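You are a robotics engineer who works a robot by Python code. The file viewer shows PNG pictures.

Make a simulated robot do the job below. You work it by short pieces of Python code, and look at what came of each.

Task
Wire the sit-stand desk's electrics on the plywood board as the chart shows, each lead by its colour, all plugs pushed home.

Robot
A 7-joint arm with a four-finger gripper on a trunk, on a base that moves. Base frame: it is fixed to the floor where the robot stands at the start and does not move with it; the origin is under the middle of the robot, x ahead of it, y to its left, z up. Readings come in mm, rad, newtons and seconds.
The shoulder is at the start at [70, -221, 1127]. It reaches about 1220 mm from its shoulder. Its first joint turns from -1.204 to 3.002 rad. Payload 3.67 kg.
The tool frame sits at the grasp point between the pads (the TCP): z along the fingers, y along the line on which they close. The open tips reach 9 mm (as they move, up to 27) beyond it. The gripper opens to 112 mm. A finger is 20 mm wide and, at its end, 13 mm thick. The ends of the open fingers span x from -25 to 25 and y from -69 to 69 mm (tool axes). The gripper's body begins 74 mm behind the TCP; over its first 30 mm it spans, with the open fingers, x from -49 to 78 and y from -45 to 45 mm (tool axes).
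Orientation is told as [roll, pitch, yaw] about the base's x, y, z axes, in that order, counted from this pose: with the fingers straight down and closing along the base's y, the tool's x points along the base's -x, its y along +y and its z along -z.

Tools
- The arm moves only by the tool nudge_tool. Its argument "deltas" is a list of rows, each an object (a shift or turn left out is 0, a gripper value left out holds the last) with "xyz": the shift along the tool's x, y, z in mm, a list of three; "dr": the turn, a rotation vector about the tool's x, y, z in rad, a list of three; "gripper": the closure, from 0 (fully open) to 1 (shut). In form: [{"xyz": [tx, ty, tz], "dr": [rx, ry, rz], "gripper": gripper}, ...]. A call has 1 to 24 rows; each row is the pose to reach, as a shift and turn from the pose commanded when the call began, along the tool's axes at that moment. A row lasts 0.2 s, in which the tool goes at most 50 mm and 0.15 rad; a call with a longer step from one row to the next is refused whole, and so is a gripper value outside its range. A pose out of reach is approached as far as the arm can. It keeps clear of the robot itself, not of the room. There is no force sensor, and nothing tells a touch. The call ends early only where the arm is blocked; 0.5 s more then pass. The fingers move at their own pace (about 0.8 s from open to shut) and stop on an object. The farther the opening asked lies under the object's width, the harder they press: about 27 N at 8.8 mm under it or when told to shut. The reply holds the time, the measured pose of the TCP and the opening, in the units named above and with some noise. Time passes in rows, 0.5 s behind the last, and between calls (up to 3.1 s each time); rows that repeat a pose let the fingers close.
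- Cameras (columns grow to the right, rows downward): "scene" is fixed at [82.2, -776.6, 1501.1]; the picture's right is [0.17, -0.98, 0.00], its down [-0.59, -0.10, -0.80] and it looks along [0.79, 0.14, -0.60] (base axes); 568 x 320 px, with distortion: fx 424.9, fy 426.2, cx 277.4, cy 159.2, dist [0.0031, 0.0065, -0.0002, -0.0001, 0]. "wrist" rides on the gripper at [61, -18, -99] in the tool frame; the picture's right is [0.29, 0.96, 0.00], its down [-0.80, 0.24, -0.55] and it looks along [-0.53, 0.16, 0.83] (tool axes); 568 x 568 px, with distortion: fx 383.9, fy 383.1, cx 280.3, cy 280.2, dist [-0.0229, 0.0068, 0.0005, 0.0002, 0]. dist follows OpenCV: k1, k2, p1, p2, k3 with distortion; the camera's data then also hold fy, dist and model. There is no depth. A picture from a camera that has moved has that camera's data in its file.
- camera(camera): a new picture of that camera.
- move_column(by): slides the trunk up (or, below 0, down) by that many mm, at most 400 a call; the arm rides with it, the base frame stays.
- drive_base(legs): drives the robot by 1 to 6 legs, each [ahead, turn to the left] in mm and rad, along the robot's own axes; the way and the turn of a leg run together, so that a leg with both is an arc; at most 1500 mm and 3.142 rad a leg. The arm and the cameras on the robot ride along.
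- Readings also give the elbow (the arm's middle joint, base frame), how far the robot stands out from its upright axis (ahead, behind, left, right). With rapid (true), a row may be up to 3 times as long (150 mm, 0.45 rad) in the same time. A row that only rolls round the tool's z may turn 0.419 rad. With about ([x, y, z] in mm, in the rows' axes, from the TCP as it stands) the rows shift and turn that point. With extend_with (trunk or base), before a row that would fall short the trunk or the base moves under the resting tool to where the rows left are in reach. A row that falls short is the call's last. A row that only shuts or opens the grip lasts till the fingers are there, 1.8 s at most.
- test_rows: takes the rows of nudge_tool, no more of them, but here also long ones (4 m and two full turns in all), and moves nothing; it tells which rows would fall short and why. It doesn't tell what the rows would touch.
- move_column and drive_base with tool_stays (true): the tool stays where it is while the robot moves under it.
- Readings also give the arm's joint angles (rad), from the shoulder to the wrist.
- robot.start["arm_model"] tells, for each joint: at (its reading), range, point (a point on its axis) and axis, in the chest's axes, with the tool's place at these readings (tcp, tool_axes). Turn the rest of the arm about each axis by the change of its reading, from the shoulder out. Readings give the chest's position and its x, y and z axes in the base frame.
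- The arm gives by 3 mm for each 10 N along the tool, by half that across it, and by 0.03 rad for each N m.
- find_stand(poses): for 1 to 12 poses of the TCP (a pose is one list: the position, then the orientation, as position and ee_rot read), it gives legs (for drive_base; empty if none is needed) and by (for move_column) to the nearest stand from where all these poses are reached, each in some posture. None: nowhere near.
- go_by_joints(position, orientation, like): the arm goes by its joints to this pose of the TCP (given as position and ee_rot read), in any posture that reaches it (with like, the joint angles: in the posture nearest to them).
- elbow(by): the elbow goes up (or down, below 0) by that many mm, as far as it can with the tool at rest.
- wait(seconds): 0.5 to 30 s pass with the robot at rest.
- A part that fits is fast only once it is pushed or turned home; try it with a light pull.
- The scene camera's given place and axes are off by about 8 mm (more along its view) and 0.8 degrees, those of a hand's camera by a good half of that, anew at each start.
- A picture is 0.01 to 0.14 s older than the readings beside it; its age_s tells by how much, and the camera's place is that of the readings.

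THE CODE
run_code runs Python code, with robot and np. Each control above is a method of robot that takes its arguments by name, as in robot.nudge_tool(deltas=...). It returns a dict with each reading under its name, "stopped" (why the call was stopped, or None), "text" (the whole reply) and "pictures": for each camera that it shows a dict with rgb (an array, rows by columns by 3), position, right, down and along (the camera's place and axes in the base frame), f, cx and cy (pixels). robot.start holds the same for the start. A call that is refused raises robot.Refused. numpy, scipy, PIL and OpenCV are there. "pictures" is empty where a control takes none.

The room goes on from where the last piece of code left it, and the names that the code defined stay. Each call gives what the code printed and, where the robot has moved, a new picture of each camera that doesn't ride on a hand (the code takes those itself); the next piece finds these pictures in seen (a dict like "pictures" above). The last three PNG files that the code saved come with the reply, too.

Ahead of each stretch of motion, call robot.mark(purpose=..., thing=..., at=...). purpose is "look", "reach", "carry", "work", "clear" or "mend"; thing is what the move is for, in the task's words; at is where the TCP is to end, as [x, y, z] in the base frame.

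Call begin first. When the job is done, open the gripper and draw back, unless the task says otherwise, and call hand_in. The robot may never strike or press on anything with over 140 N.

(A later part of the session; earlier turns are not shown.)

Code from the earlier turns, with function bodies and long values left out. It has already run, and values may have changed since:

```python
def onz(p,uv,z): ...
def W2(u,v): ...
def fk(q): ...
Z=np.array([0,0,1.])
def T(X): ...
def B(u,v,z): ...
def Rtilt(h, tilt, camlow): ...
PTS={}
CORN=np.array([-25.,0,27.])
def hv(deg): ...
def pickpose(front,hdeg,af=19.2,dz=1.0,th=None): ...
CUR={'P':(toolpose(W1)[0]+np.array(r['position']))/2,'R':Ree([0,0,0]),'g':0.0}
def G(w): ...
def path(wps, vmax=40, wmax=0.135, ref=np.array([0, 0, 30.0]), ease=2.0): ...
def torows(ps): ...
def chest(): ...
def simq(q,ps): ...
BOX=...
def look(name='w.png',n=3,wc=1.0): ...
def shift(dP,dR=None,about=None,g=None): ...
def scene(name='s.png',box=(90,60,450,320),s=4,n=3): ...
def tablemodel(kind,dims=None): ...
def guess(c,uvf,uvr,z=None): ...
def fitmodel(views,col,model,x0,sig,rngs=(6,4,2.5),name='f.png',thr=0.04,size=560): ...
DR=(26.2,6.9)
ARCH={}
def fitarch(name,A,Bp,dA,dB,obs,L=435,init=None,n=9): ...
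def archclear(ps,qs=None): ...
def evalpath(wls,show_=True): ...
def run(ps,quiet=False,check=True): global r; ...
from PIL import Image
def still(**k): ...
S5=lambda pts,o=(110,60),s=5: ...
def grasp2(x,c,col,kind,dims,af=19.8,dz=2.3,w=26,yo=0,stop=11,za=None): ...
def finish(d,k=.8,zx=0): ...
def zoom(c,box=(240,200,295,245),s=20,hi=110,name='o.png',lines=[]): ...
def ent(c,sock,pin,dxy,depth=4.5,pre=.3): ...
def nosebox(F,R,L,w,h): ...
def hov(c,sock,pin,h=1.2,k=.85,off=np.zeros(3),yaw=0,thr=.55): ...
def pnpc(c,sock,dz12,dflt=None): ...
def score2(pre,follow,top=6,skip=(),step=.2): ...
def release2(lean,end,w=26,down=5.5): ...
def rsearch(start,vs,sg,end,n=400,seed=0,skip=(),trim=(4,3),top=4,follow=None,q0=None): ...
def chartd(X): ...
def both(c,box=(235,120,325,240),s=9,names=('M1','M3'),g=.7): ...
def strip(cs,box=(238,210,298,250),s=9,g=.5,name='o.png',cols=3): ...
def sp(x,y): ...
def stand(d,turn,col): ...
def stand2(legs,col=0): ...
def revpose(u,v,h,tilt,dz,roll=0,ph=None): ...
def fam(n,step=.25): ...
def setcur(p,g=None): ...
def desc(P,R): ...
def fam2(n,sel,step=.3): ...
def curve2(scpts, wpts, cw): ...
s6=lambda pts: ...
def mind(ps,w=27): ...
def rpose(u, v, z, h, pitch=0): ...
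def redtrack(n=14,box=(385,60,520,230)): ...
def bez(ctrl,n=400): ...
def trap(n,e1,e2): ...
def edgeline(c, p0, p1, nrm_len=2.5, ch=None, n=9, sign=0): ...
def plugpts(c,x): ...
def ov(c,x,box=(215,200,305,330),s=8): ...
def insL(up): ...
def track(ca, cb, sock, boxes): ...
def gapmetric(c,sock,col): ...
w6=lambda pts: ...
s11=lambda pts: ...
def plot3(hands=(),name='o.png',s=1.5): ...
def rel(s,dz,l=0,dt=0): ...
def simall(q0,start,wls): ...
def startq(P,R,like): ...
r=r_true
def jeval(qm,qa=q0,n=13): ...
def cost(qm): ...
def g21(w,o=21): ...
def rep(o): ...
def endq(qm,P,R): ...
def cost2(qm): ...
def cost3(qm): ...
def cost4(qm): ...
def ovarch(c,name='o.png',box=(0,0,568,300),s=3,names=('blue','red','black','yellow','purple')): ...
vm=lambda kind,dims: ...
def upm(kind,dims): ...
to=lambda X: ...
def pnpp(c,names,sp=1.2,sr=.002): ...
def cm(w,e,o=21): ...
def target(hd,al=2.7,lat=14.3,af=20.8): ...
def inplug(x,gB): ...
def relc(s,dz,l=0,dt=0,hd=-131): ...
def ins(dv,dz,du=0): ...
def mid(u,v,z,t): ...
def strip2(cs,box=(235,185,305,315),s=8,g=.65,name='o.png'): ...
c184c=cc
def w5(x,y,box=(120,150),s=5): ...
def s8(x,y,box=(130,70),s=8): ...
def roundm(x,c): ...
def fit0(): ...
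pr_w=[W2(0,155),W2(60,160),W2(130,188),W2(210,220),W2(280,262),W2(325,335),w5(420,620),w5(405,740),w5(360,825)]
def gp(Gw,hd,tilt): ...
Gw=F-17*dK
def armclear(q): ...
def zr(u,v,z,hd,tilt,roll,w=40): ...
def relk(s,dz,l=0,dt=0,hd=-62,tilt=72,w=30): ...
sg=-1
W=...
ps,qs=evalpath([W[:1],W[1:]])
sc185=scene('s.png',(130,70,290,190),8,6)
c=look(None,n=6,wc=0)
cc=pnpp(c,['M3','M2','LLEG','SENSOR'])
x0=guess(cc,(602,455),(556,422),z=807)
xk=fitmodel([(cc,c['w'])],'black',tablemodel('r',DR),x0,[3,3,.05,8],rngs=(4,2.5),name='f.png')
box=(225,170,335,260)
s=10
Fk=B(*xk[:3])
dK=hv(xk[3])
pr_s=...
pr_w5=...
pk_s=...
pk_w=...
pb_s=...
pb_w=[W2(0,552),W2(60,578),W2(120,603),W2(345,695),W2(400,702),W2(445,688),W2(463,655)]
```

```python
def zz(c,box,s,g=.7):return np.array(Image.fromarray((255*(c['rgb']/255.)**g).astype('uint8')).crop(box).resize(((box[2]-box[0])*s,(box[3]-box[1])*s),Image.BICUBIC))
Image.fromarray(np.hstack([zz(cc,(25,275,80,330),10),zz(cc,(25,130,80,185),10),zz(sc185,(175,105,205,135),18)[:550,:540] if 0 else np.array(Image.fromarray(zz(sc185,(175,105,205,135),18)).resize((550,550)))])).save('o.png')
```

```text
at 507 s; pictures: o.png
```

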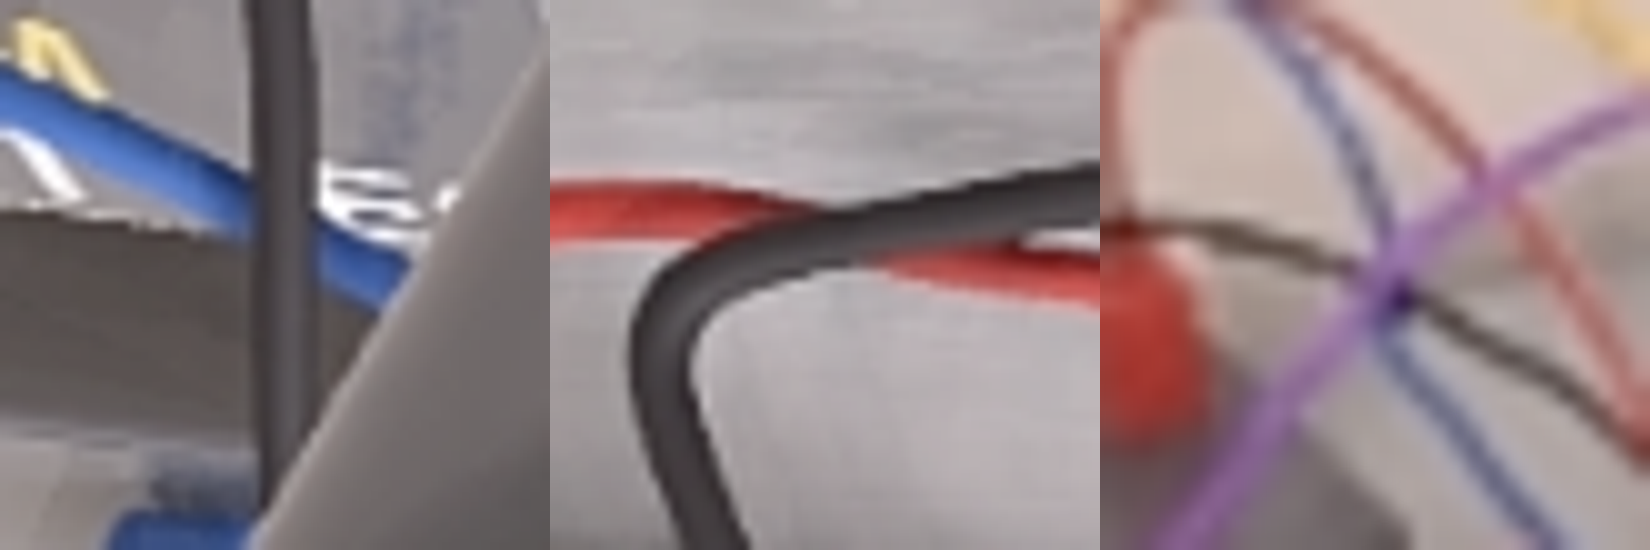

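```python
def handpts(w):
    P=[]
    for sy in(-1,1):
        for x in(-25,-15,-5,5,15,25):
            for z in np.linspace(27,-12,8):P+=[(x,sy*w/2,z),(x,sy*(w/2+13),z-1)]
            for a in np.linspace(0,6.28,8,endpoint=False):P.append((x,sy*(w/2+11+9*np.cos(a)),-21+9*np.sin(a)))
            for t in np.linspace(0,1,6):
                y=(w/2+11)*(1-t)+30*t;P+=[(x,sy*(y+9),-21-50*t),(x,sy*(y-9),-21-50*t)]
    for x in np.linspace(-36,36,7):
        for y in np.linspace(-43,43,7):
            for z in(-74,-100,-125,-150):P.append((x,y,z))
    for y in(-25,0,25):
        for z in(-90,-112,-135):P.append((-49,y,z))
    for x in(52,66,80):
        for y in(-36,-18,0):
            for z in(-88,-105,-122):P.append((x,y,z))
    for a in np.linspace(0,6.28,16):
        for z,rr in((-165,42),(-185,44),(-205,45),(-225,48),(-255,40)):P.append((rr*np.cos(a),rr*np.sin(a),z))
    return np.array(P,float)
from scipy.spatial import cKDTree
def hclear(ps,skip=('black',),lim=30):
    out={}
    for i,(P,R,g) in enumerate(ps):
        hp=handpts(max(6,112*(1-g)));Xw=P+hp@R.T;X=T(Xw);kd=cKDTree(Xw)
        for n,b in BOX.items():
            if n=='pDC':continue
            q=np.stack([np.maximum(b[0]-X[:,0],X[:,0]-b[1]),np.maximum(b[2]-X[:,1],X[:,1]-b[3]),X[:,2]-b[4]],1);d=(np.linalg.norm(np.maximum(q,0),axis=1)+np.minimum(q.max(1),0));k=d.argmin()
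            if n not in out or d[k]<out[n][0]:out[n]=(round(float(d[k]),1),i,hp[k].round().astype(int).tolist())
        for n,C in ARCH.items():
            if n in skip:continue
            d,k=kd.query(C);j=d.argmin()
            if n not in out or d[j]-2<out[n][0]:out[n]=(round(float(d[j]-2),1),i,hp[k[j]].round().astype(int).tolist())
    print({k:v for k,v in out.items() if v[0]<lim})
p=T(PTS['M3']);BOX['pM3']=(p[0]-7,p[0]+7,p[1]-9,p[1]+9,887.5)
print('board edge',[T(onz(cc,np.array([225+(x+.5)/10-.5,170+(y+.5)/10-.5]),z)).round(1).tolist() for x,y,z in [(100,482,800),(900,603,800),(100,575,812),(900,695,812),(100,655,812),(900,775,812)]])
tipK=Fk+10*dK
for hd in(-118,-125,-132,-140):
  for a0 in (20.5,31):
    h=hv(hd);left=np.cross(Z,h);Ff=tipK-10*h;Pg,Rg=pickpose(Ff,hd,af=a0,dz=2.3);C0=Pg+Rg@CORN
    ring=[Fk-a*dK+rr*np.cross(Z,dK) for a,rr in ([(26.2,6.9),(36,2.7)] if a0<25 else [(29,3.7),(36,2.7),(44,1.8)])]
    lmax=max((x-C0)@left for x in ring);w=22;off=lmax+2.5-w/2
    print(hd,a0,'CORN',T(C0).round(),'lmax %.1f off %.1f'%(lmax,off));hclear([(Pg+off*left,Rg,G(w))],lim=22)
```

```text
board edge [[369.6, 995.2, 800.0], [301.6, 995.5, 800.0], [368.2, 997.2, 812.0], [301.9, 997.5, 812.0], [367.6, 987.3, 812.0], [299.5, 987.4, 812.0]]
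-118 20.5 CORN [ 322. 1025.  802.] lmax -11.3 off -19.8
{'table': (2.3, 0, [-25, -11, 27]), 'board': (2.0, 0, [-15, 24, 26]), 'ctl': (2.6, 0, [25, 24, 26]), 'pM3': (11.8, 0, [25, 24, 26]), 'red': (1.1, 0, [25, 33, -31])}
-118 31 CORN [ 327. 1034.  802.] lmax -15.4 off -23.9
{'table': (2.3, 0, [-25, -11, 27]), 'board': (9.3, 0, [-15, 24, 26]), 'ctl': (9.0, 0, [25, 24, 26]), 'pM3': (19.1, 0, [25, 24, 26]), 'red': (1.4, 0, [25, 31, -21])}
-125 20.5 CORN [ 325. 1023.  802.] lmax -6.9 off -15.4
{'table': (2.3, 0, [-25, -11, 27]), 'board': (-0.0, 0, [-15, 24, 26]), 'ctl': (1.4, 0, [15, 24, 26]), 'pM3': (10.0, 0, [25, 24, 26]), 'red': (0.7, 0, [15, 34, -41])}
-125 31 CORN [ 331. 1032.  802.] lmax -10.9 off -19.4
{'table': (2.3, 0, [-25, -11, 27]), 'board': (4.5, 0, [-15, 24, 26]), 'ctl': (5.2, 0, [25, 24, 26]), 'pM3': (15.2, 0, [25, 24, 26]), 'red': (0.9, 0, [25, 28, -27])}
-132 20.5 CORN [ 328. 1021.  802.] lmax -2.4 off -10.9
{'table': (2.3, 0, [-25, -11, 27]), 'board': (-2.1, 0, [-25, 24, 26]), 'ctl': (-0.7, 0, [15, 24, 26]), 'pM3': (12.0, 0, [25, 24, 26]), 'red': (0.8, 0, [-5, 36, -51])}
-132 31 CORN [ 335. 1028.  802.] lmax -6.2 off -14.7
{'table': (2.3, 0, [-25, -11, 27]), 'board': (0.5, 0, [-15, 24, 26]), 'ctl': (2.9, 0, [25, 24, 26]), 'pM3': (12.4, 0, [25, 24, 26]), 'red': (-0.2, 0, [-5, 34, -41])}
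-140 20.5 CORN [ 331. 1018.  802.] lmax 2.7 off -5.8
{'table': (2.3, 0, [-25, -11, 27]), 'board': (-4.7, 0, [-25, 24, 26]), 'ctl': (-1.9, 0, [15, 24, 26]), 'pM3': (14.6, 0, [5, 24, 26]), 'red': (0.6, 0, [-25, 37, -61])}
-140 31 CORN [ 339. 1024.  802.] lmax -0.8 off -9.3
{'table': (2.3, 0, [-25, -11, 27]), 'board': (-0.6, 0, [-25, 24, 26]), 'ctl': (2.2, 0, [15, 24, 26]), 'pM3': (11.4, 0, [25, 24, 26]), 'red': (0.2, 0, [-25, 36, -51])}
at 507 s; pictures: none, as the robot has not moved
```

```python
BOX['board']=(-92,612,782,997,812)
for hd in(-110,-118,-125,-132,-140):
  for a0 in (20.5,31):
    h=hv(hd);left=np.cross(h,Z);Ff=tipK-10*h;Pg,Rg=pickpose(Ff,hd,af=a0,dz=2.3);C0=Pg+Rg@CORN
    ring=[Fk-a*dK+rr*np.cross(dK,Z) for a,rr in ([(26.2,6.9),(36,2.7)] if a0<25 else [(29,3.7),(36,2.7),(44,1.8)])]
    lmax=max((x-C0)@left for x in ring);w=22;off=lmax+2.5-w/2
    print(hd,a0,'CORN',T(C0).round(),'lmax %.1f off %.1f'%(lmax,off),'rear a %.1f'%((Fk-26.2*dK-C0)@h));hclear([(Pg+off*left,Rg,G(w))],lim=22)
def vgrasp(Fw,hd,ae=7.5,zt=801.6):
    h=hv(hd);R=np.array([-h,np.cross(-Z,-h),-Z]).T;C=np.array([Fw[0],Fw[1],zt])-ae*h;return C-R@CORN,R
def hins(hd,tilt=90,up=0):
    R=Rtilt(hv(hd),tilt,False);return PTS['DC']+up*Z-R@np.array([-32.5,0,21.6]),R
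for nm,p,like in [('lay',pickpose(B(250,1095,0),-170,af=20.5,dz=3),[1.7,-.1,.5,1.1,-.3,-1.8,-.6]),('vert',vgrasp(B(250,1095,0),-170),[1.9,.2,.4,1.6,-.3,-1.0,2.7]),('vert',vgrasp(B(250,1095,0),-160),[1.9,.2,.2,1.6,0,-1.0,2.7]),('ins',hins(-90),[1.6,.2,.6,1.1,-.1,-1.8,.7]),('ins',hins(-75),[1.6,.2,.6,1.1,-.1,-1.8,.7]),('ins',hins(-75),[1.7,.1,.3,1.1,.2,-1.8,.5]),('ins',hins(-65),[1.6,.2,.6,1.1,-.1,-1.8,.7])]:
    q,e=startq(*p,like);print('---',nm,desc(*p),q.round(2),round(e,4),armclear(q),'elb',T(chest()[0]+chest()[1]@fk(q)[2][3]).round());hclear([(p[0],p[1],G(20))]);archclear([(p[0],p[1],G(20))],[q])
```

```text
-110 20.5 CORN [ 318. 1027.  802.] lmax 29.6 off 21.1 rear a 1.4
{'table': (2.3, 0, [-25, -11, 27]), 'board': (11.7, 0, [-15, 24, 26]), 'ctl': (7.6, 0, [25, 24, 26]), 'pM3': (17.7, 0, [25, 24, 26]), 'red': (9.2, 0, [25, 33, -31])}
-110 31 CORN [ 321. 1036.  802.] lmax 33.6 off 25.1 rear a 11.9
{'table': (2.3, 0, [-25, -11, 27]), 'board': (19.2, 0, [-5, 24, 26]), 'ctl': (15.9, 0, [25, 24, 26]), 'red': (8.5, 0, [25, 31, -21])}
-118 20.5 CORN [ 322. 1025.  802.] lmax 24.4 off 15.9 rear a -1.3
{'table': (2.3, 0, [-25, -11, 27]), 'board': (6.8, 0, [-15, 24, 26]), 'ctl': (3.9, 0, [25, 24, 26]), 'pM3': (14.0, 0, [25, 24, 26]), 'red': (3.3, 0, [25, 33, -31])}
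-118 31 CORN [ 327. 1034.  802.] lmax 27.4 off 18.9 rear a 9.2
{'table': (2.3, 0, [-25, -11, 27]), 'board': (14.7, 0, [-15, 24, 26]), 'ctl': (11.2, 0, [25, 24, 26]), 'pM3': (21.5, 0, [25, 24, 26]), 'red': (3.4, 0, [25, 31, -21])}
-125 20.5 CORN [ 325. 1023.  802.] lmax 19.7 off 11.2 rear a -3.2
{'table': (2.3, 0, [-25, -11, 27]), 'board': (3.6, 0, [-15, 24, 26]), 'ctl': (2.4, 0, [25, 24, 26]), 'pM3': (13.9, 0, [25, 24, 26]), 'red': (0.8, 0, [15, 34, -41])}
-125 31 CORN [ 331. 1032.  802.] lmax 21.5 off 13.0 rear a 7.3
{'table': (2.3, 0, [-25, -11, 27]), 'board': (11.1, 0, [-15, 24, 26]), 'ctl': (8.7, 0, [25, 24, 26]), 'pM3': (18.9, 0, [25, 24, 26]), 'red': (0.1, 0, [25, 33, -31])}
-132 20.5 CORN [ 328. 1021.  802.] lmax 15.8 off 7.3 rear a -4.5
{'table': (2.3, 0, [-25, -11, 27]), 'board': (0.7, 0, [-15, 24, 26]), 'ctl': (1.7, 0, [15, 24, 26]), 'pM3': (15.6, 0, [25, 24, 26]), 'red': (1.6, 0, [-5, 36, -51])}
-132 31 CORN [ 335. 1028.  802.] lmax 15.3 off 6.8 rear a 6.0
{'table': (2.3, 0, [-25, -11, 27]), 'board': (8.8, 0, [-15, 24, 26]), 'ctl': (7.5, 0, [25, 24, 26]), 'pM3': (18.5, 0, [25, 24, 26]), 'red': (1.4, 0, [5, 34, -41])}
-140 20.5 CORN [ 331. 1018.  802.] lmax 11.0 off 2.5 rear a -5.5
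{'table': (2.3, 0, [-25, -11, 27]), 'board': (-0.0, 0, [-15, 24, 26]), 'ctl': (0.6, 0, [15, 24, 26]), 'pM3': (17.9, 0, [5, 24, 26]), 'red': (1.5, 0, [-25, 37, -61])}
-140 31 CORN [ 339. 1024.  802.] lmax 8.1 off -0.4 rear a 5.0
{'table': (2.3, 0, [-25, -11, 27]), 'board': (7.5, 0, [-15, 24, 26]), 'ctl': (7.6, 0, [25, 24, 26]), 'pM3': (20.9, 0, [25, 24, 26]), 'red': (2.7, 0, [-15, 36, -51])}
--- lay ([251.0, 1095.0, 809.0], -170, 69) [ 1.59 -0.35  0.1   1.03 -0.74 -1.68 -0.32] 0.0 (138, array([ 490., 1137.,  915.])) elb [ 289.  928. 1300.]
{'table': (3.0, 0, [-25, -10, 27])}
arches {'black': (38, 0, 'body'), 'red': (40, 0, 'body')}
--- vert ([270.0, 1098.0, 786.0], 10, 0) [ 1.97 -0.03  0.23  1.69 -0.62 -0.34  2.74] 0.0 (221, array([ 282., 1101., 1050.])) elb [ 135.  979. 1492.]
{'table': (1.6, 0, [-25, -10, 27])}
arches {'purple': (42, 0, 'wrist')}
--- vert ([269.0, 1102.0, 786.0], 20, 0) [ 1.98 -0.11  0.14  1.68 -0.27 -0.31  2.62] 0.0 (215, array([ 281., 1106., 1050.])) elb [ 173.  963. 1497.]
{'table': (1.6, 0, [-25, -10, 27])}
arches {}
--- ins ([319.0, 947.0, 867.0], -90, 90) [ 1.44  0.18  0.67  1.07  0.01 -1.91  0.65] 0.0 (55, array([ 319., 1212.,  880.])) elb [  53. 1019. 1232.]
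{'ctl': (7.9, 0, [-25, -10, 27]), 'pBUMP': (9.9, 0, [-25, -23, 26]), 'pM3': (10.2, 0, [-25, 23, 26]), 'yellow': (12.1, 0, [25, -23, 20]), 'blue': (15.3, 0, [5, 23, 20]), 'red': (20.5, 0, [15, 32, -31])}
arches {'yellow': (7, 0, 'fingers'), 'blue': (10, 0, 'fingers'), 'red': (22, 0, 'fingers')}
--- ins ([324.0, 948.0, 867.0], -75, 90) [ 1.46  0.3   0.7   1.19  0.13 -1.71  0.69] 0.0 (62, array([ 256., 1203.,  880.])) elb [  -9. 1026. 1241.]
{'ctl': (7.9, 0, [-25, -10, 27]), 'pBUMP': (6.6, 0, [-25, -23, 4]), 'pM3': (9.8, 0, [-25, 23, 26]), 'yellow': (10.2, 0, [25, -23, 9]), 'blue': (15.0, 0, [5, 23, 26])}
arches {'yellow': (5, 0, 'fingers'), 'purple': (44, 0, 'fingers'), 'green': (40, 0, 'forearm'), 'blue': (10, 0, 'fingers'), 'red': (30, 0, 'fingers')}
--- ins ([324.0, 948.0, 867.0], -75, 90) [ 1.55  0.14  0.39  1.19  0.37 -1.76  0.49] 0.0 (62, array([ 256., 1203.,  880.])) elb [  64. 1024. 1283.]
{'ctl': (7.9, 0, [-25, -10, 27]), 'pBUMP': (6.6, 0, [-25, -23, 4]), 'pM3': (9.8, 0, [-25, 23, 26]), 'yellow': (10.2, 0, [25, -23, 9]), 'blue': (15.0, 0, [5, 23, 26])}
arches {'yellow': (5, 0, 'fingers'), 'purple': (44, 0, 'fingers'), 'blue': (10, 0, 'fingers'), 'red': (30, 0, 'fingers')}
--- ins ([328.0, 949.0, 867.0], -65, 90) [ 1.46  0.38  0.72  1.28  0.2  -1.57  0.69] 0.0 (76, array([ 216., 1189.,  880.])) elb [ -51. 1026. 1246.]
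{'ctl': (7.9, 0, [-25, -10, 27]), 'pBUMP': (3.4, 0, [-25, -23, -2]), 'pM3': (10.5, 0, [-25, 23, 26]), 'yellow': (7.7, 0, [25, -23, 4]), 'blue': (16.5, 0, [5, 23, 26])}
arches {'yellow': (3, 0, 'fingers'), 'purple': (38, 0, 'fingers'), 'green': (24, 0, 'forearm'), 'blue': (13, 0, 'fingers'), 'red': (32, 0, 'fingers')}
at 507 s; pictures: none, as the robot has not moved
```

```python
hd1=-118;hb=hv(hd1);left=np.cross(hb,Z);lb=-left
g1=pickpose(tipK-10*hb,hd1,af=21.5,dz=2.5)
def r1(s,dz,l=0,dt=0,w=24):
    R=Rtilt(hb,69+dt,False);C=g1[0]+g1[1]@CORN-s*hb+dz*Z+l*left;return C-R@CORN,R,G(w)
W=[zr(343,1135,918,-98,30,-122,36),zr(348,1125,895,-108,43,-62,30),zr(352,1095,865,-116,56,-12,26),r1(36,20,10,-4)]
ps,qs=evalpath([W]);hclear(ps,skip=());print([armclear(q)[0] for q in qs[::2]])
sv=dict(CUR);setcur(W[-1],W[-1][2]);p2=path([r1(12,6,15),r1(0,0,16)],vmax=12);CUR.update(sv);hclear(p2,skip=())
plot3([ps[8],ps[15],ps[-1],p2[-1]],'o.png',1.2)
```

```text
rows 23 clear {'table': (22.5, 22)}
arches {'black': (18, 22, 'fingers'), 'red': (9, 22, 'fingers')}
margins [1.19 0.24 1.7  0.72 2.04 0.13 0.99] j6min 1.19 dq 0.12 err 0.000 elbow u -18.0 208.0 zmin 1270.0 end [ 1.53 -0.16  0.32  0.81 -0.2  -1.88  0.21]
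{'table': (22.5, 22, [-25, -12, 27]), 'black': (16.5, 22, [-25, 25, 26]), 'red': (14.0, 22, [25, 25, 9])}
[146, 134, 119, 104, 93, 80, 65, 54, 47, 39, 39, 52]
{'table': (2.5, 5, [-25, -12, 27]), 'board': (7.2, 5, [-15, 25, 26]), 'ctl': (4.3, 5, [25, 25, 26]), 'pM3': (14.1, 5, [25, 25, 26]), 'black': (1.0, 5, [-25, 12, 10]), 'red': (2.6, 5, [25, 33, -31])}
at 507 s; pictures: o.png
```

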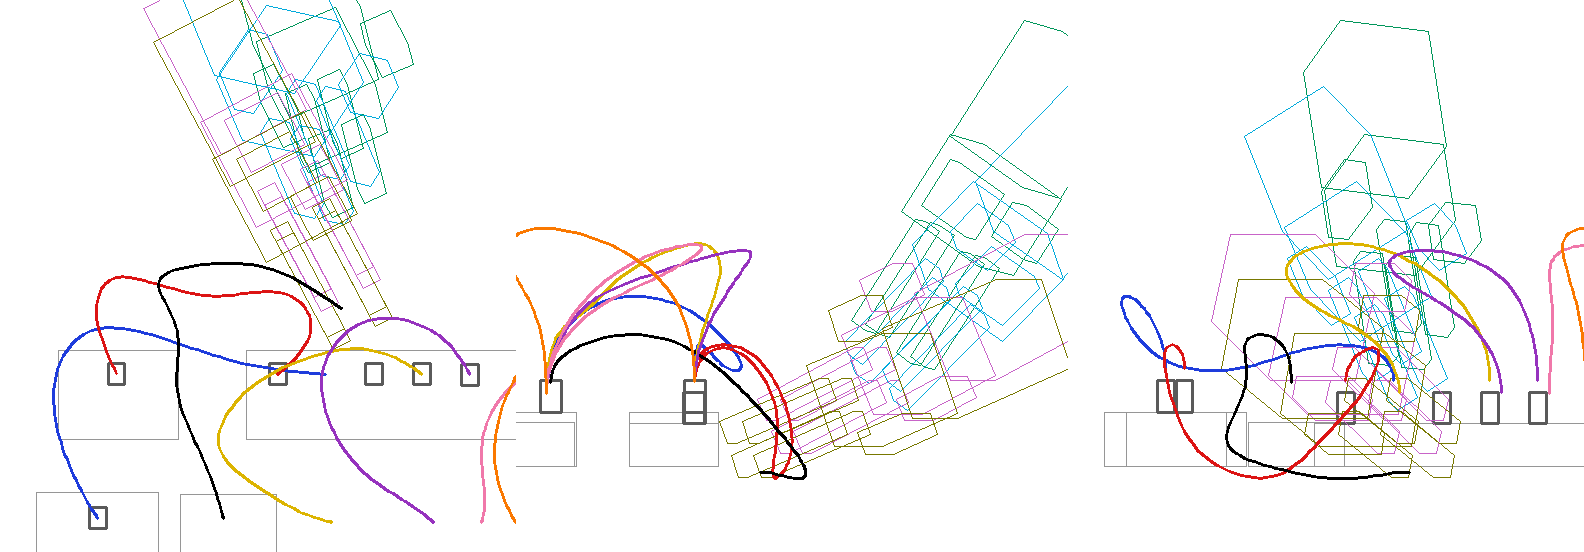

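```python
W[-1]=r1(32,18,10,-6)
robot.mark(purpose='mend',thing='black plug, to draw it back onto the open table',at=[float(x) for x in g1[0]])
ps=path(W,vmax=36);run(ps)
still();c=look(n=4,wc=0);c186=c
cc=pnpp(c,['M3','BUMP','KEYS','CLAMP'])
xk1=fitmodel([(cc,c['w'])],'black',tablemodel('r',DR),xk,[3,3,.05,5],rngs=(5,4,2.5),name='f.png')
ovarch(cc,box=(100,100,568,450),s=2,names=('red','black'))
```

```text
t 512.3 n 23 uvz [ 353.  1060.3  853.5] err [ 0.9 -0.2 -1.5] [ 1.  3. -2.] w 24.8 q [ 1.56 -0.15  0.33  0.87 -0.21 -1.82  0.22] elb [ 205.  978. 1282.] 
still 2 1.7
numpy/_core/fromnumeric.py:3860: RuntimeWarning: Mean of empty slice.
  return _methods._mean(a, axis=axis, dtype=dtype,
numpy/_core/_methods.py:144: RuntimeWarning: invalid value encountered in scalar divide
  ret = ret.dtype.type(ret / rcount)
CLAMP few 0
pnpp vs readings [ 0.73  0.79 -0.23] [-0.1  0.5  0.8] vs cmd [ 1.79  1.22 -1.72] {'M3': (126, 0.28), 'BUMP': (88, 0.33), 'KEYS': (38, 0.44)}
fit [ 315.72 1003.76  806.98 -145.12] n [80] med px 0.38
at 512 s; pictures: scene, w.png, f.png, o.png
```

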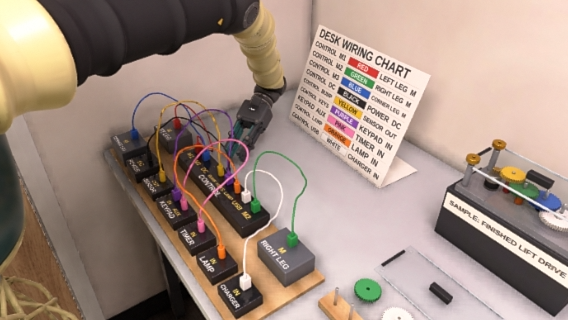

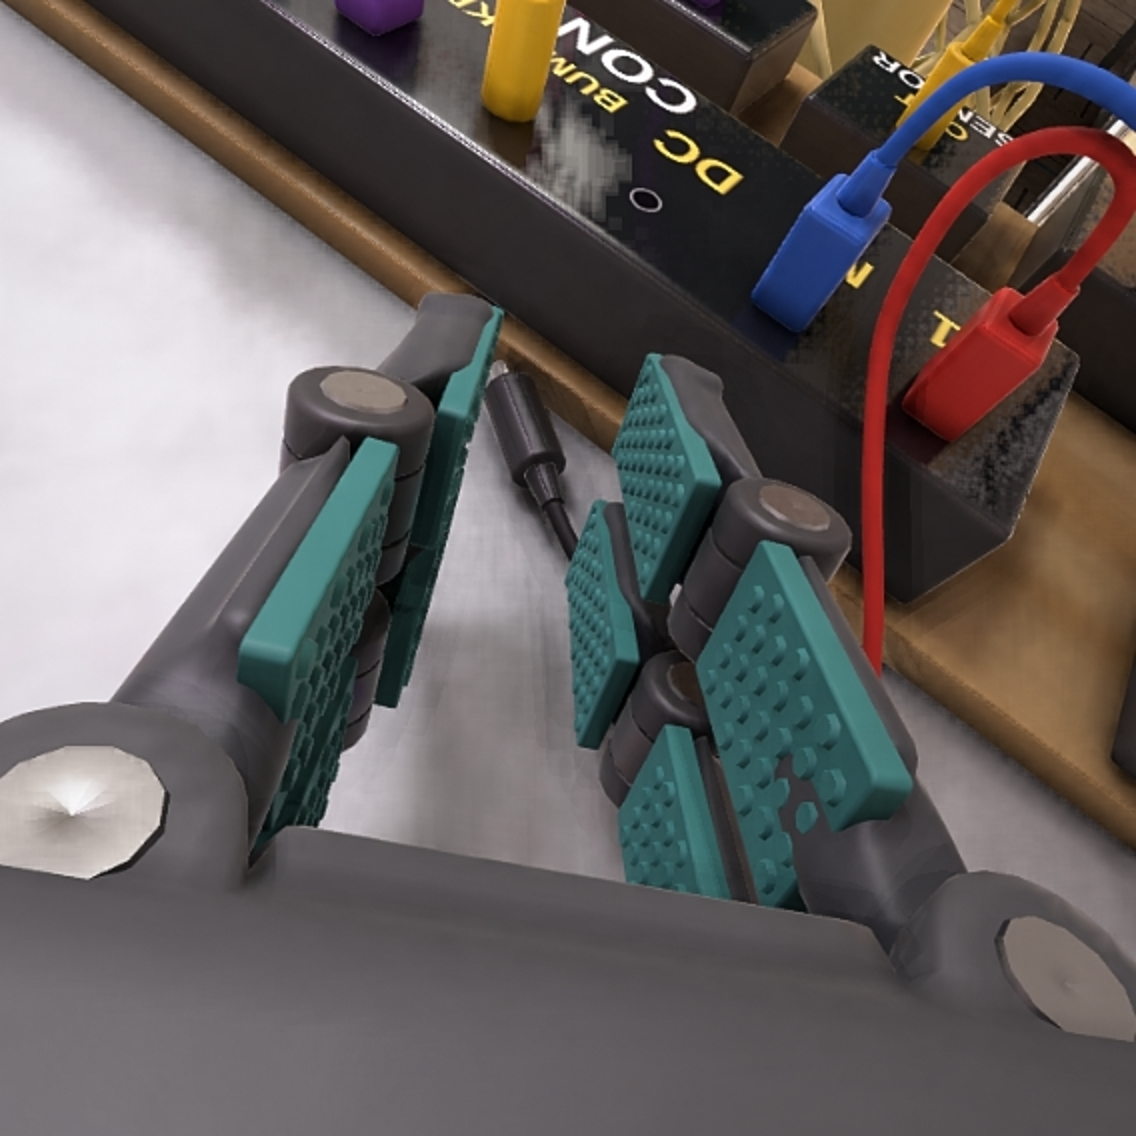

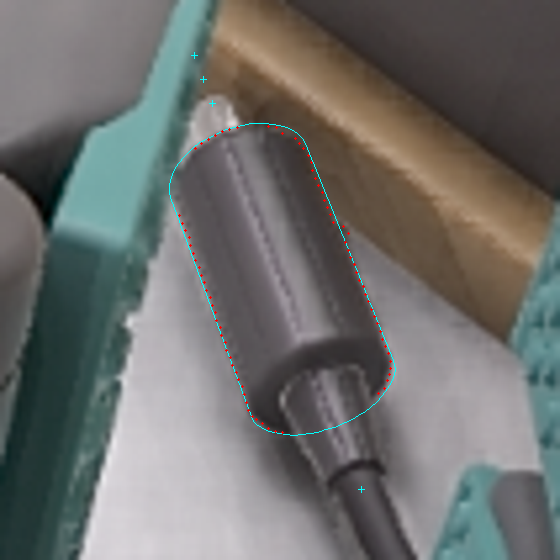

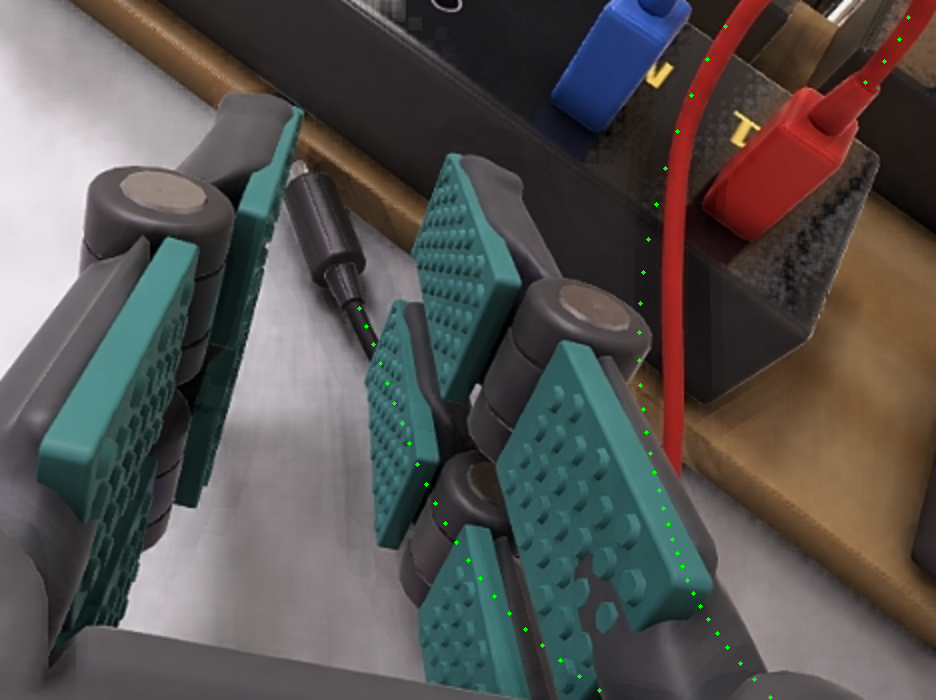

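```python
xk=xk1.copy();Fk=B(*xk[:3]);dK=hv(xk[3]);tipK=Fk+8.5*dK
g1=pickpose(tipK-8.5*hb,hd1,af=21.5,dz=2.5);C0=g1[0]+g1[1]@CORN
ring=[Fk-a*dK+rr*np.cross(dK,Z) for a,rr in [(26.2,6.9),(36,2.7)]];print(T(C0),[((x-C0)@left,(x-C0)@hb) for x in ring])
e=(cc['Pt']-CUR['P'])*.7
def ce(w,e):return (w[0]-e,w[1],w[2])
ps=path([ce(r1(13,7,13.5,-1,25),e),ce(r1(1,1.2,14.5,0,25),e)],vmax=12);hclear([(p+e,R,g) for p,R,g in ps],skip=())
run(ps)
still();c=look(n=4,wc=0);c187=c
cc=pnpp(c,['M3','BUMP','M1'])
xk1=fitmodel([(cc,c['w'])],'black',tablemodel('r',DR),xk,[3,3,.05,5],rngs=(5,4,2.5),name='f.png');print('CORN',T(cc['Pt']+cc['Rt']@CORN))
```

```text
[ 322.834 1025.388  802.5  ] [(np.float64(21.95961894969742), np.float64(2.2605851614693693)), (np.float64(22.68880063294664), np.float64(-8.37653353077118))]
{'table': (3.7, 4, [-25, -12, 27]), 'board': (8.3, 4, [-15, 26, 26]), 'ctl': (5.8, 4, [25, 26, 26]), 'pM3': (15.0, 4, [25, 26, 26]), 'black': (1.4, 4, [-25, 12, 10]), 'red': (2.5, 4, [25, 34, -31])}
t 513.6 n 5 uvz [ 342.6 1033.3  836.8] err [ 0.1  0.3 -1.1] [-2.  1. -4.] w 24.8 q [ 1.52 -0.15  0.32  0.88 -0.19 -1.87  0.23] elb [ 207.  979. 1265.] 
still 5 32.0
pnpp vs readings [ 0.36  0.77 -0.2 ] [0.1 0.7 4.6] vs cmd [ 0.59  1.48 -0.49] {'M3': (144, 0.37), 'BUMP': (121, 0.3), 'M1': (157, 0.14)}
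fit [ 314.62 1002.66  806.97 -147.09] n [75] med px 0.47
CORN [ 335.47  1020.153  804.372]
at 514 s; pictures: scene, w.png, f.png
```

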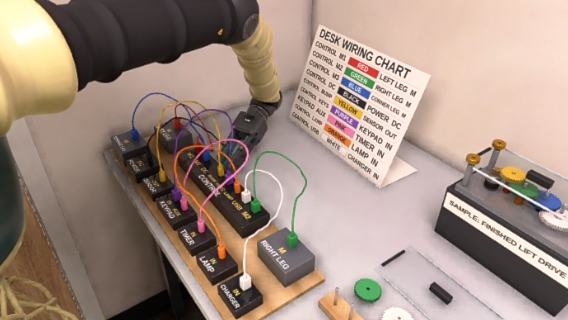

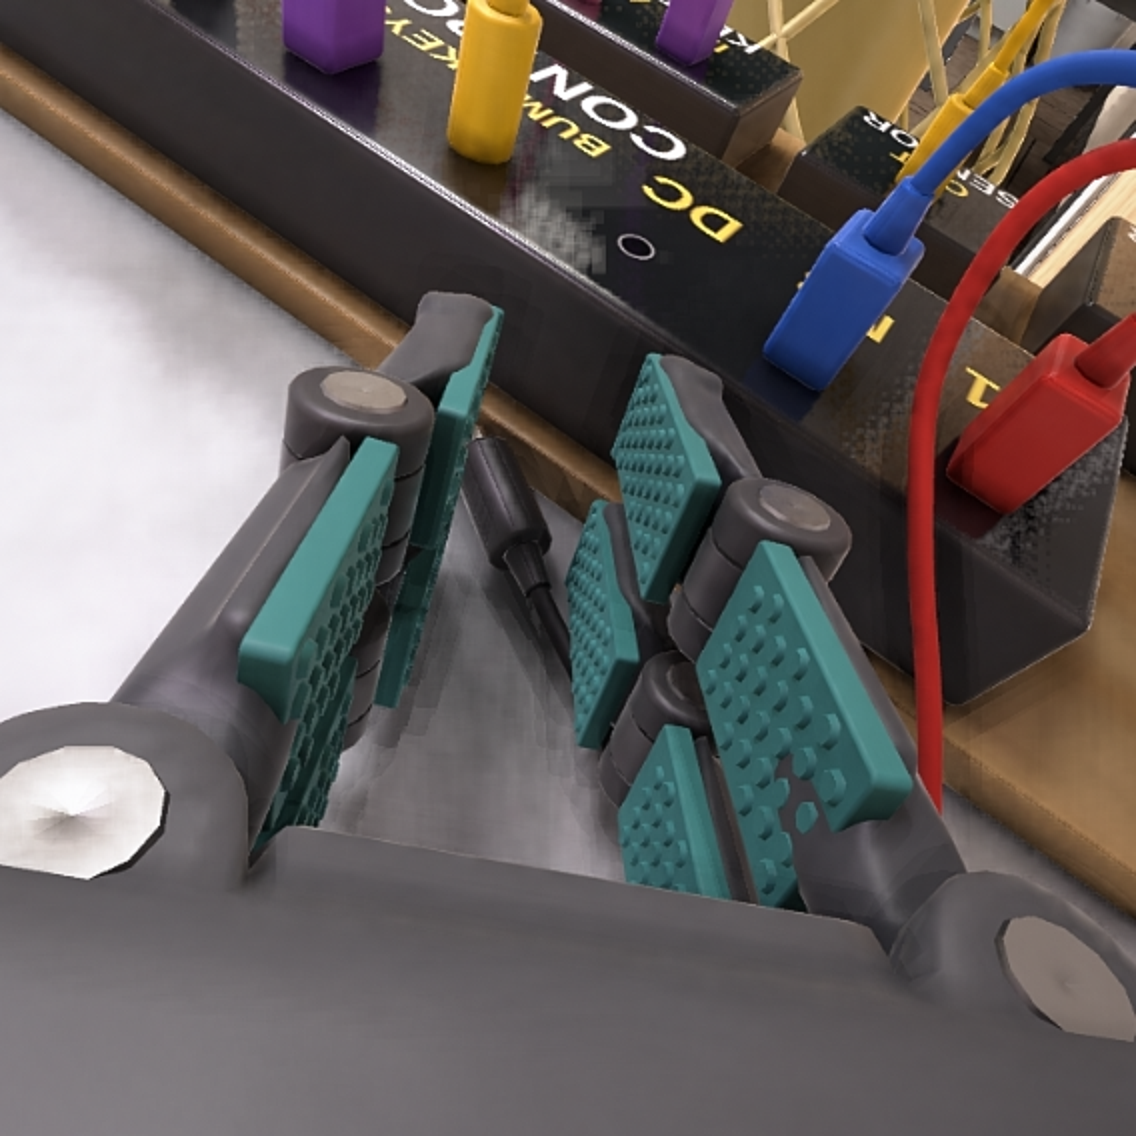

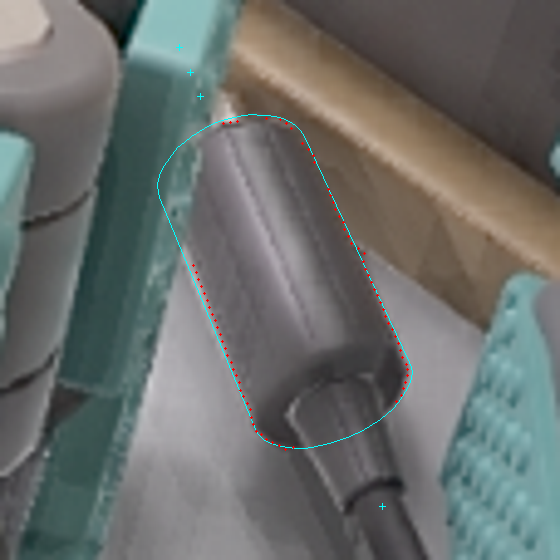

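```python
d1=4.2*hb-3.0*left-1.6*Z;d2=4.0*hb-9*left-1.8*Z;d3=3.0*hb-13.5*left-1.8*Z
run([shift(d1*.5),shift(d1),shift(d2,g=G(21.5)),shift(d3,g=G(18)),shift(d3,g=1.0)])
still();c=look(n=4,wc=0);c188=c
cc=pnpp(c,['M3','BUMP','M1'])
xk1=fitmodel([(cc,c['w'])],'black',tablemodel('r',DR),[311,1006,807,-120],[4,4,.05,8],rngs=(7,5,4,2.5),name='f.png');print('CORN',T(cc['Pt']+cc['Rt']@CORN))
```

```text
t 515.3 n 5 uvz [ 329.6 1036.7  835.9] err [ 0.4  0.1 -0.2] [ 1. -0. -4.] w 12.4 q [ 1.52 -0.13  0.31  0.9  -0.2  -1.86  0.22] elb [ 200.  979. 1270.] 
still 3 4.3
pnpp vs readings [0.74 0.67 0.07] [0.2 2.  5.1] vs cmd [ 0.93  1.29 -0.35] {'M3': (152, 0.45), 'BUMP': (129, 0.22), 'M1': (106, 0.2)}
fit [ 304.67 1004.38  807.   -133.55] n [37] med px 0.11
CORN [ 322.494 1023.568  802.752]
at 515 s; pictures: scene, w.png, f.png
```

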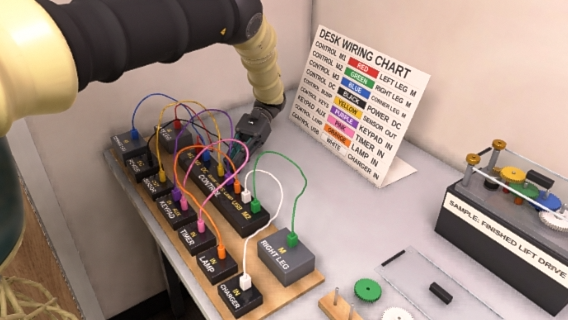

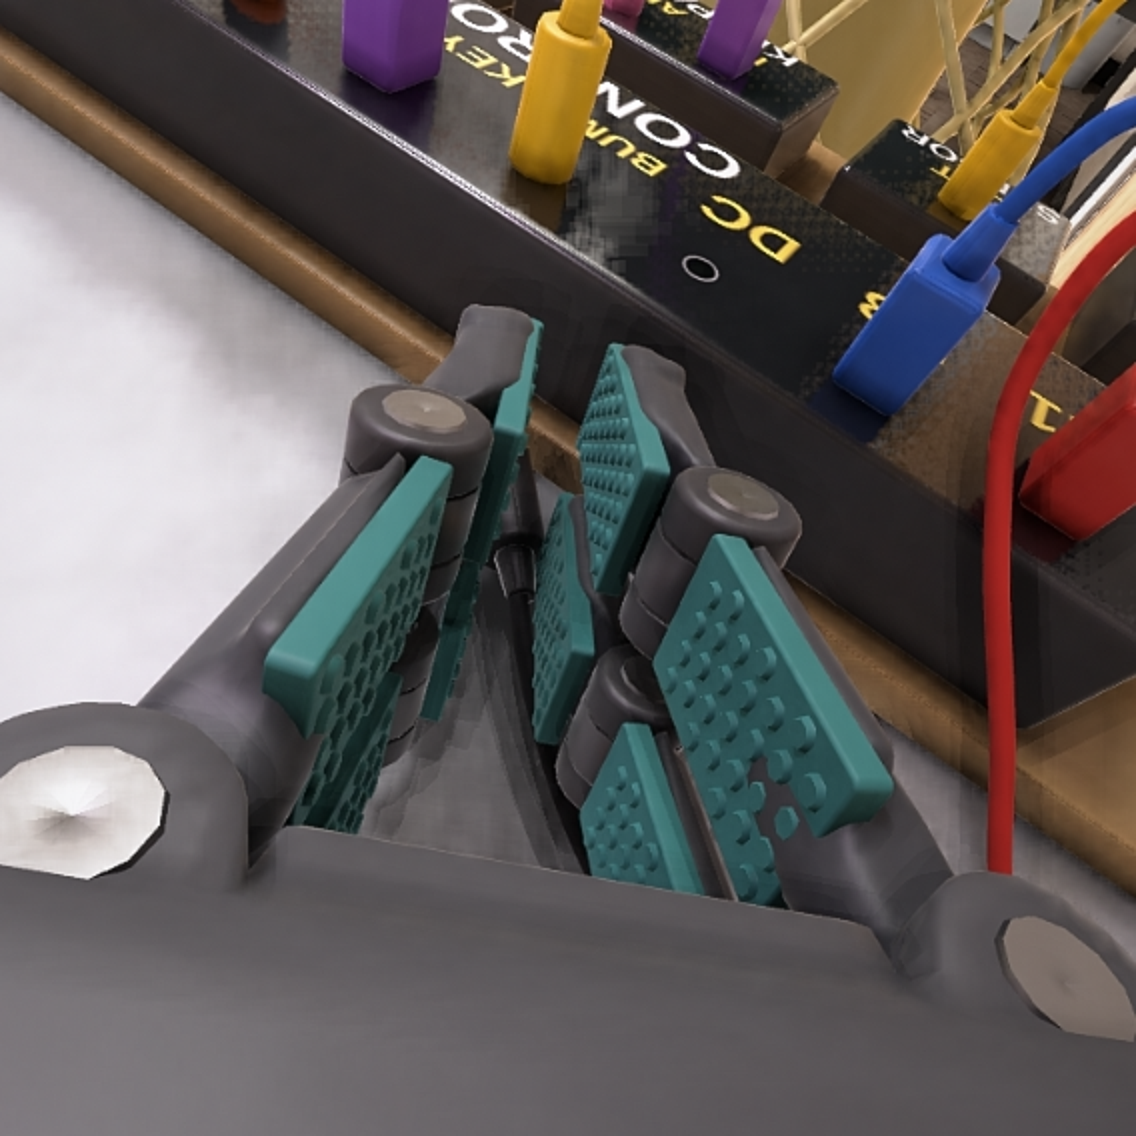

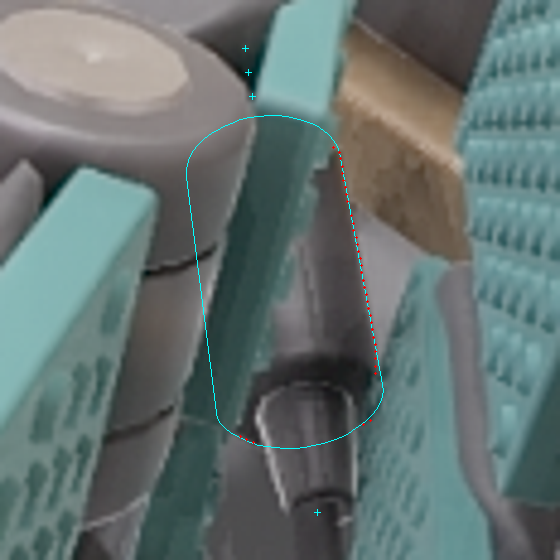

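```python
e=cc['Pt']-CUR['P'];zc=T(CUR['P']+CUR['R']@CORN)[2]
def cp(u,v,z,hd,tilt=69,g=1.0):
    R=Rtilt(hv(hd),tilt,False);return B(u,v,z)-R@CORN,R,g
print(T(CUR['P']+CUR['R']@CORN))
W=[cp(324,1038,zc+1.5,-119,68),cp(317,1066,zc+2,-130,67),cp(298,1092,zc+1.2,-154,68)]
ps=path(W,vmax=14,wmax=.09);qs,E,em=simq(np.array(r['joint angles']),ps);rep([(ps,qs,E,em)]);hclear(ps);print([armclear(q)[0] for q in qs[::2]])
print(robot.test_rows(deltas=torows(ps))['text'][:300])
```

```text
[ 321.521 1022.299  803.102]
   n 10 mg [1.44 0.12 2.25 0.71 2.23 0.06 2.79] j6min 1.87 err 0.000 dq 0.07 E 199.0 261.0 1244.0 end [ 1.52 -0.28  0.19  0.83 -0.63 -1.87 -0.21]
{'table': (3.5, 0, [-25, -3, 27]), 'board': (18.8, 0, [-5, 16, 26]), 'ctl': (15.4, 0, [25, 16, 26]), 'red': (22.8, 0, [25, 29, -41])}
[59, 50, 54, 68, 89]
every row is in reach
at 515 s; pictures: scene
```

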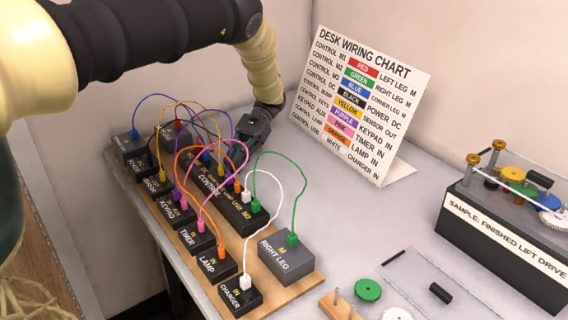

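```python
W=[cp(324,1038,zc+2,-119,67),cp(317,1066,zc+3,-130,65),cp(298,1092,zc+2,-154,66)]
robot.mark(purpose='mend',thing='black plug, onto the open table for a crosswise grip',at=[float(x) for x in W[-1][0]])
ps=path(W,vmax=14,wmax=.09);run(ps)
still();c=look(n=4,wc=0);c189=c
sc189=scene('s.png',(130,70,330,220),6,5)
```

```text
t 517.9 n 10 uvz [ 310.2 1098.4  838.1] err [-0.9  0.1 -0.8] [1. 2. 4.] w 6.8 q [ 1.54 -0.27  0.22  0.87 -0.64 -1.83 -0.2 ] elb [ 258.  946. 1271.] 
still 5 5.8
at 518 s; pictures: scene, w.png, s.png
```

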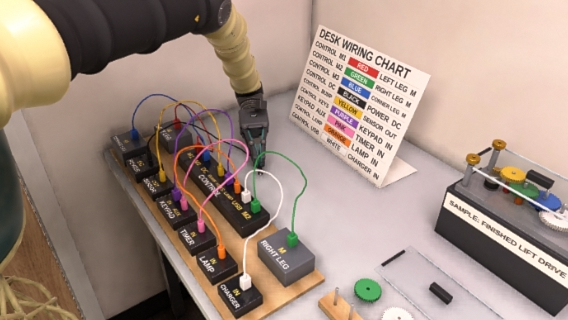

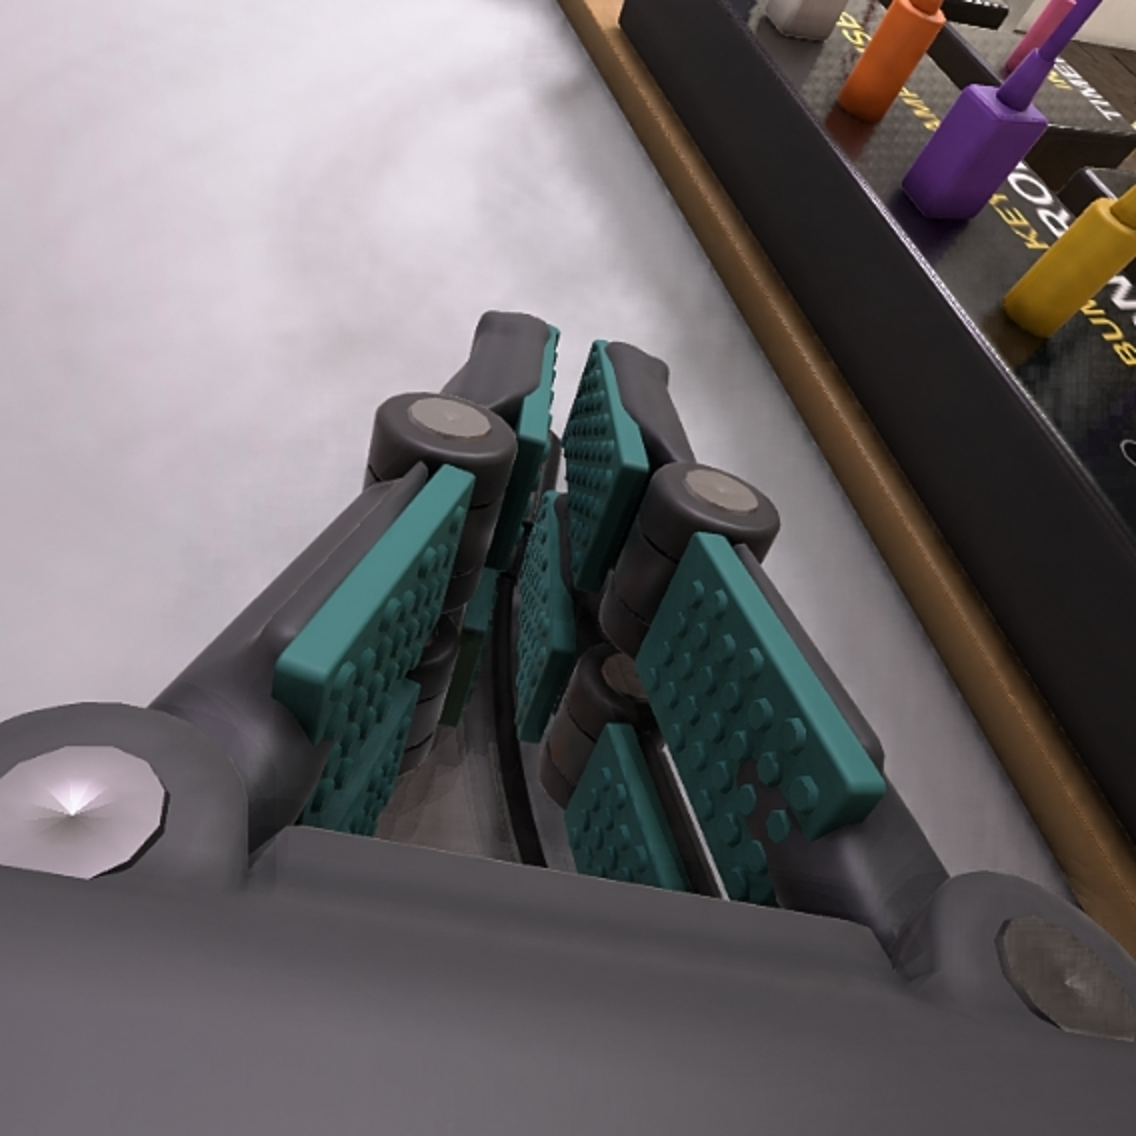

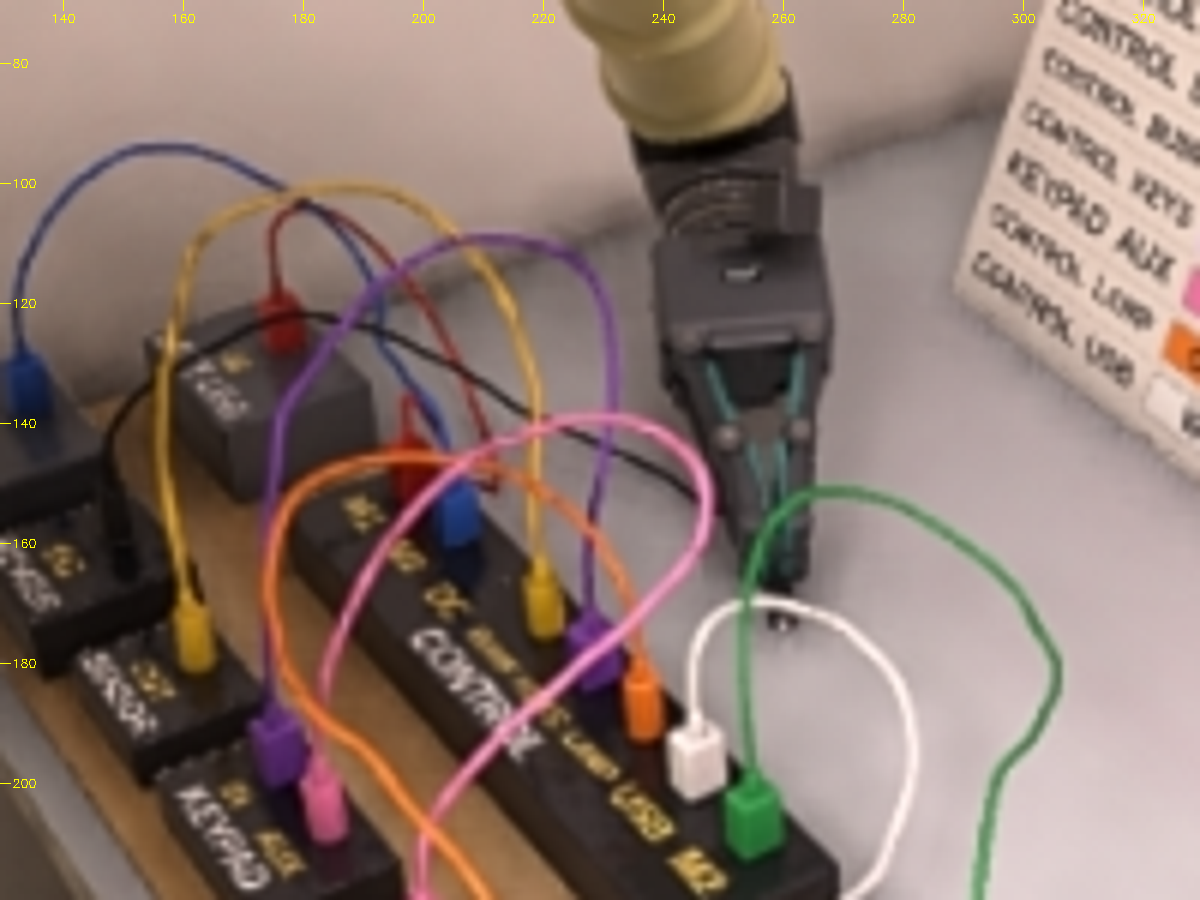

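```python
A1=cp(296,1096,zc+1.5,-166,66)
ps=path([A1],wmax=.09)+[(A1[0],A1[1],G(26))]
sv=dict(CUR);setcur(A1,G(26));ps+=path([cp(297,1097,zc+14,-166,63,G(30)),cp(296,1101,zc+42,-160,54,G(36))],vmax=20);CUR.update(sv)
qs,E,em=simq(np.array(r['joint angles']),ps);rep([(ps,qs,E,em)]);hclear(ps)
run(ps)
still();c=look(n=4,wc=0);c190=c
sc190=scene('s.png',(130,70,330,220),6,5)
```

```text
n 11 mg [1.22 0.09 2.29 0.84 2.11 0.19 2.73] j6min 1.55 err 0.000 dq 0.06 E 239.0 276.0 1276.0 end [ 1.75 -0.22  0.28  1.16 -0.68 -1.55 -0.19]
{'table': (4.6, 3, [-25, -3, 27])}
t 520.8 n 11 uvz [ 303.1 1103.9  879.9] err [ 0.3  0.5 -1.3] [-2.  1.  1.] w 36.1 q [ 1.74 -0.21  0.3   1.16 -0.7  -1.56 -0.18] elb [ 233.  966. 1378.] 
still 1 3.3
at 521 s; pictures: scene, w.png, s.png
```

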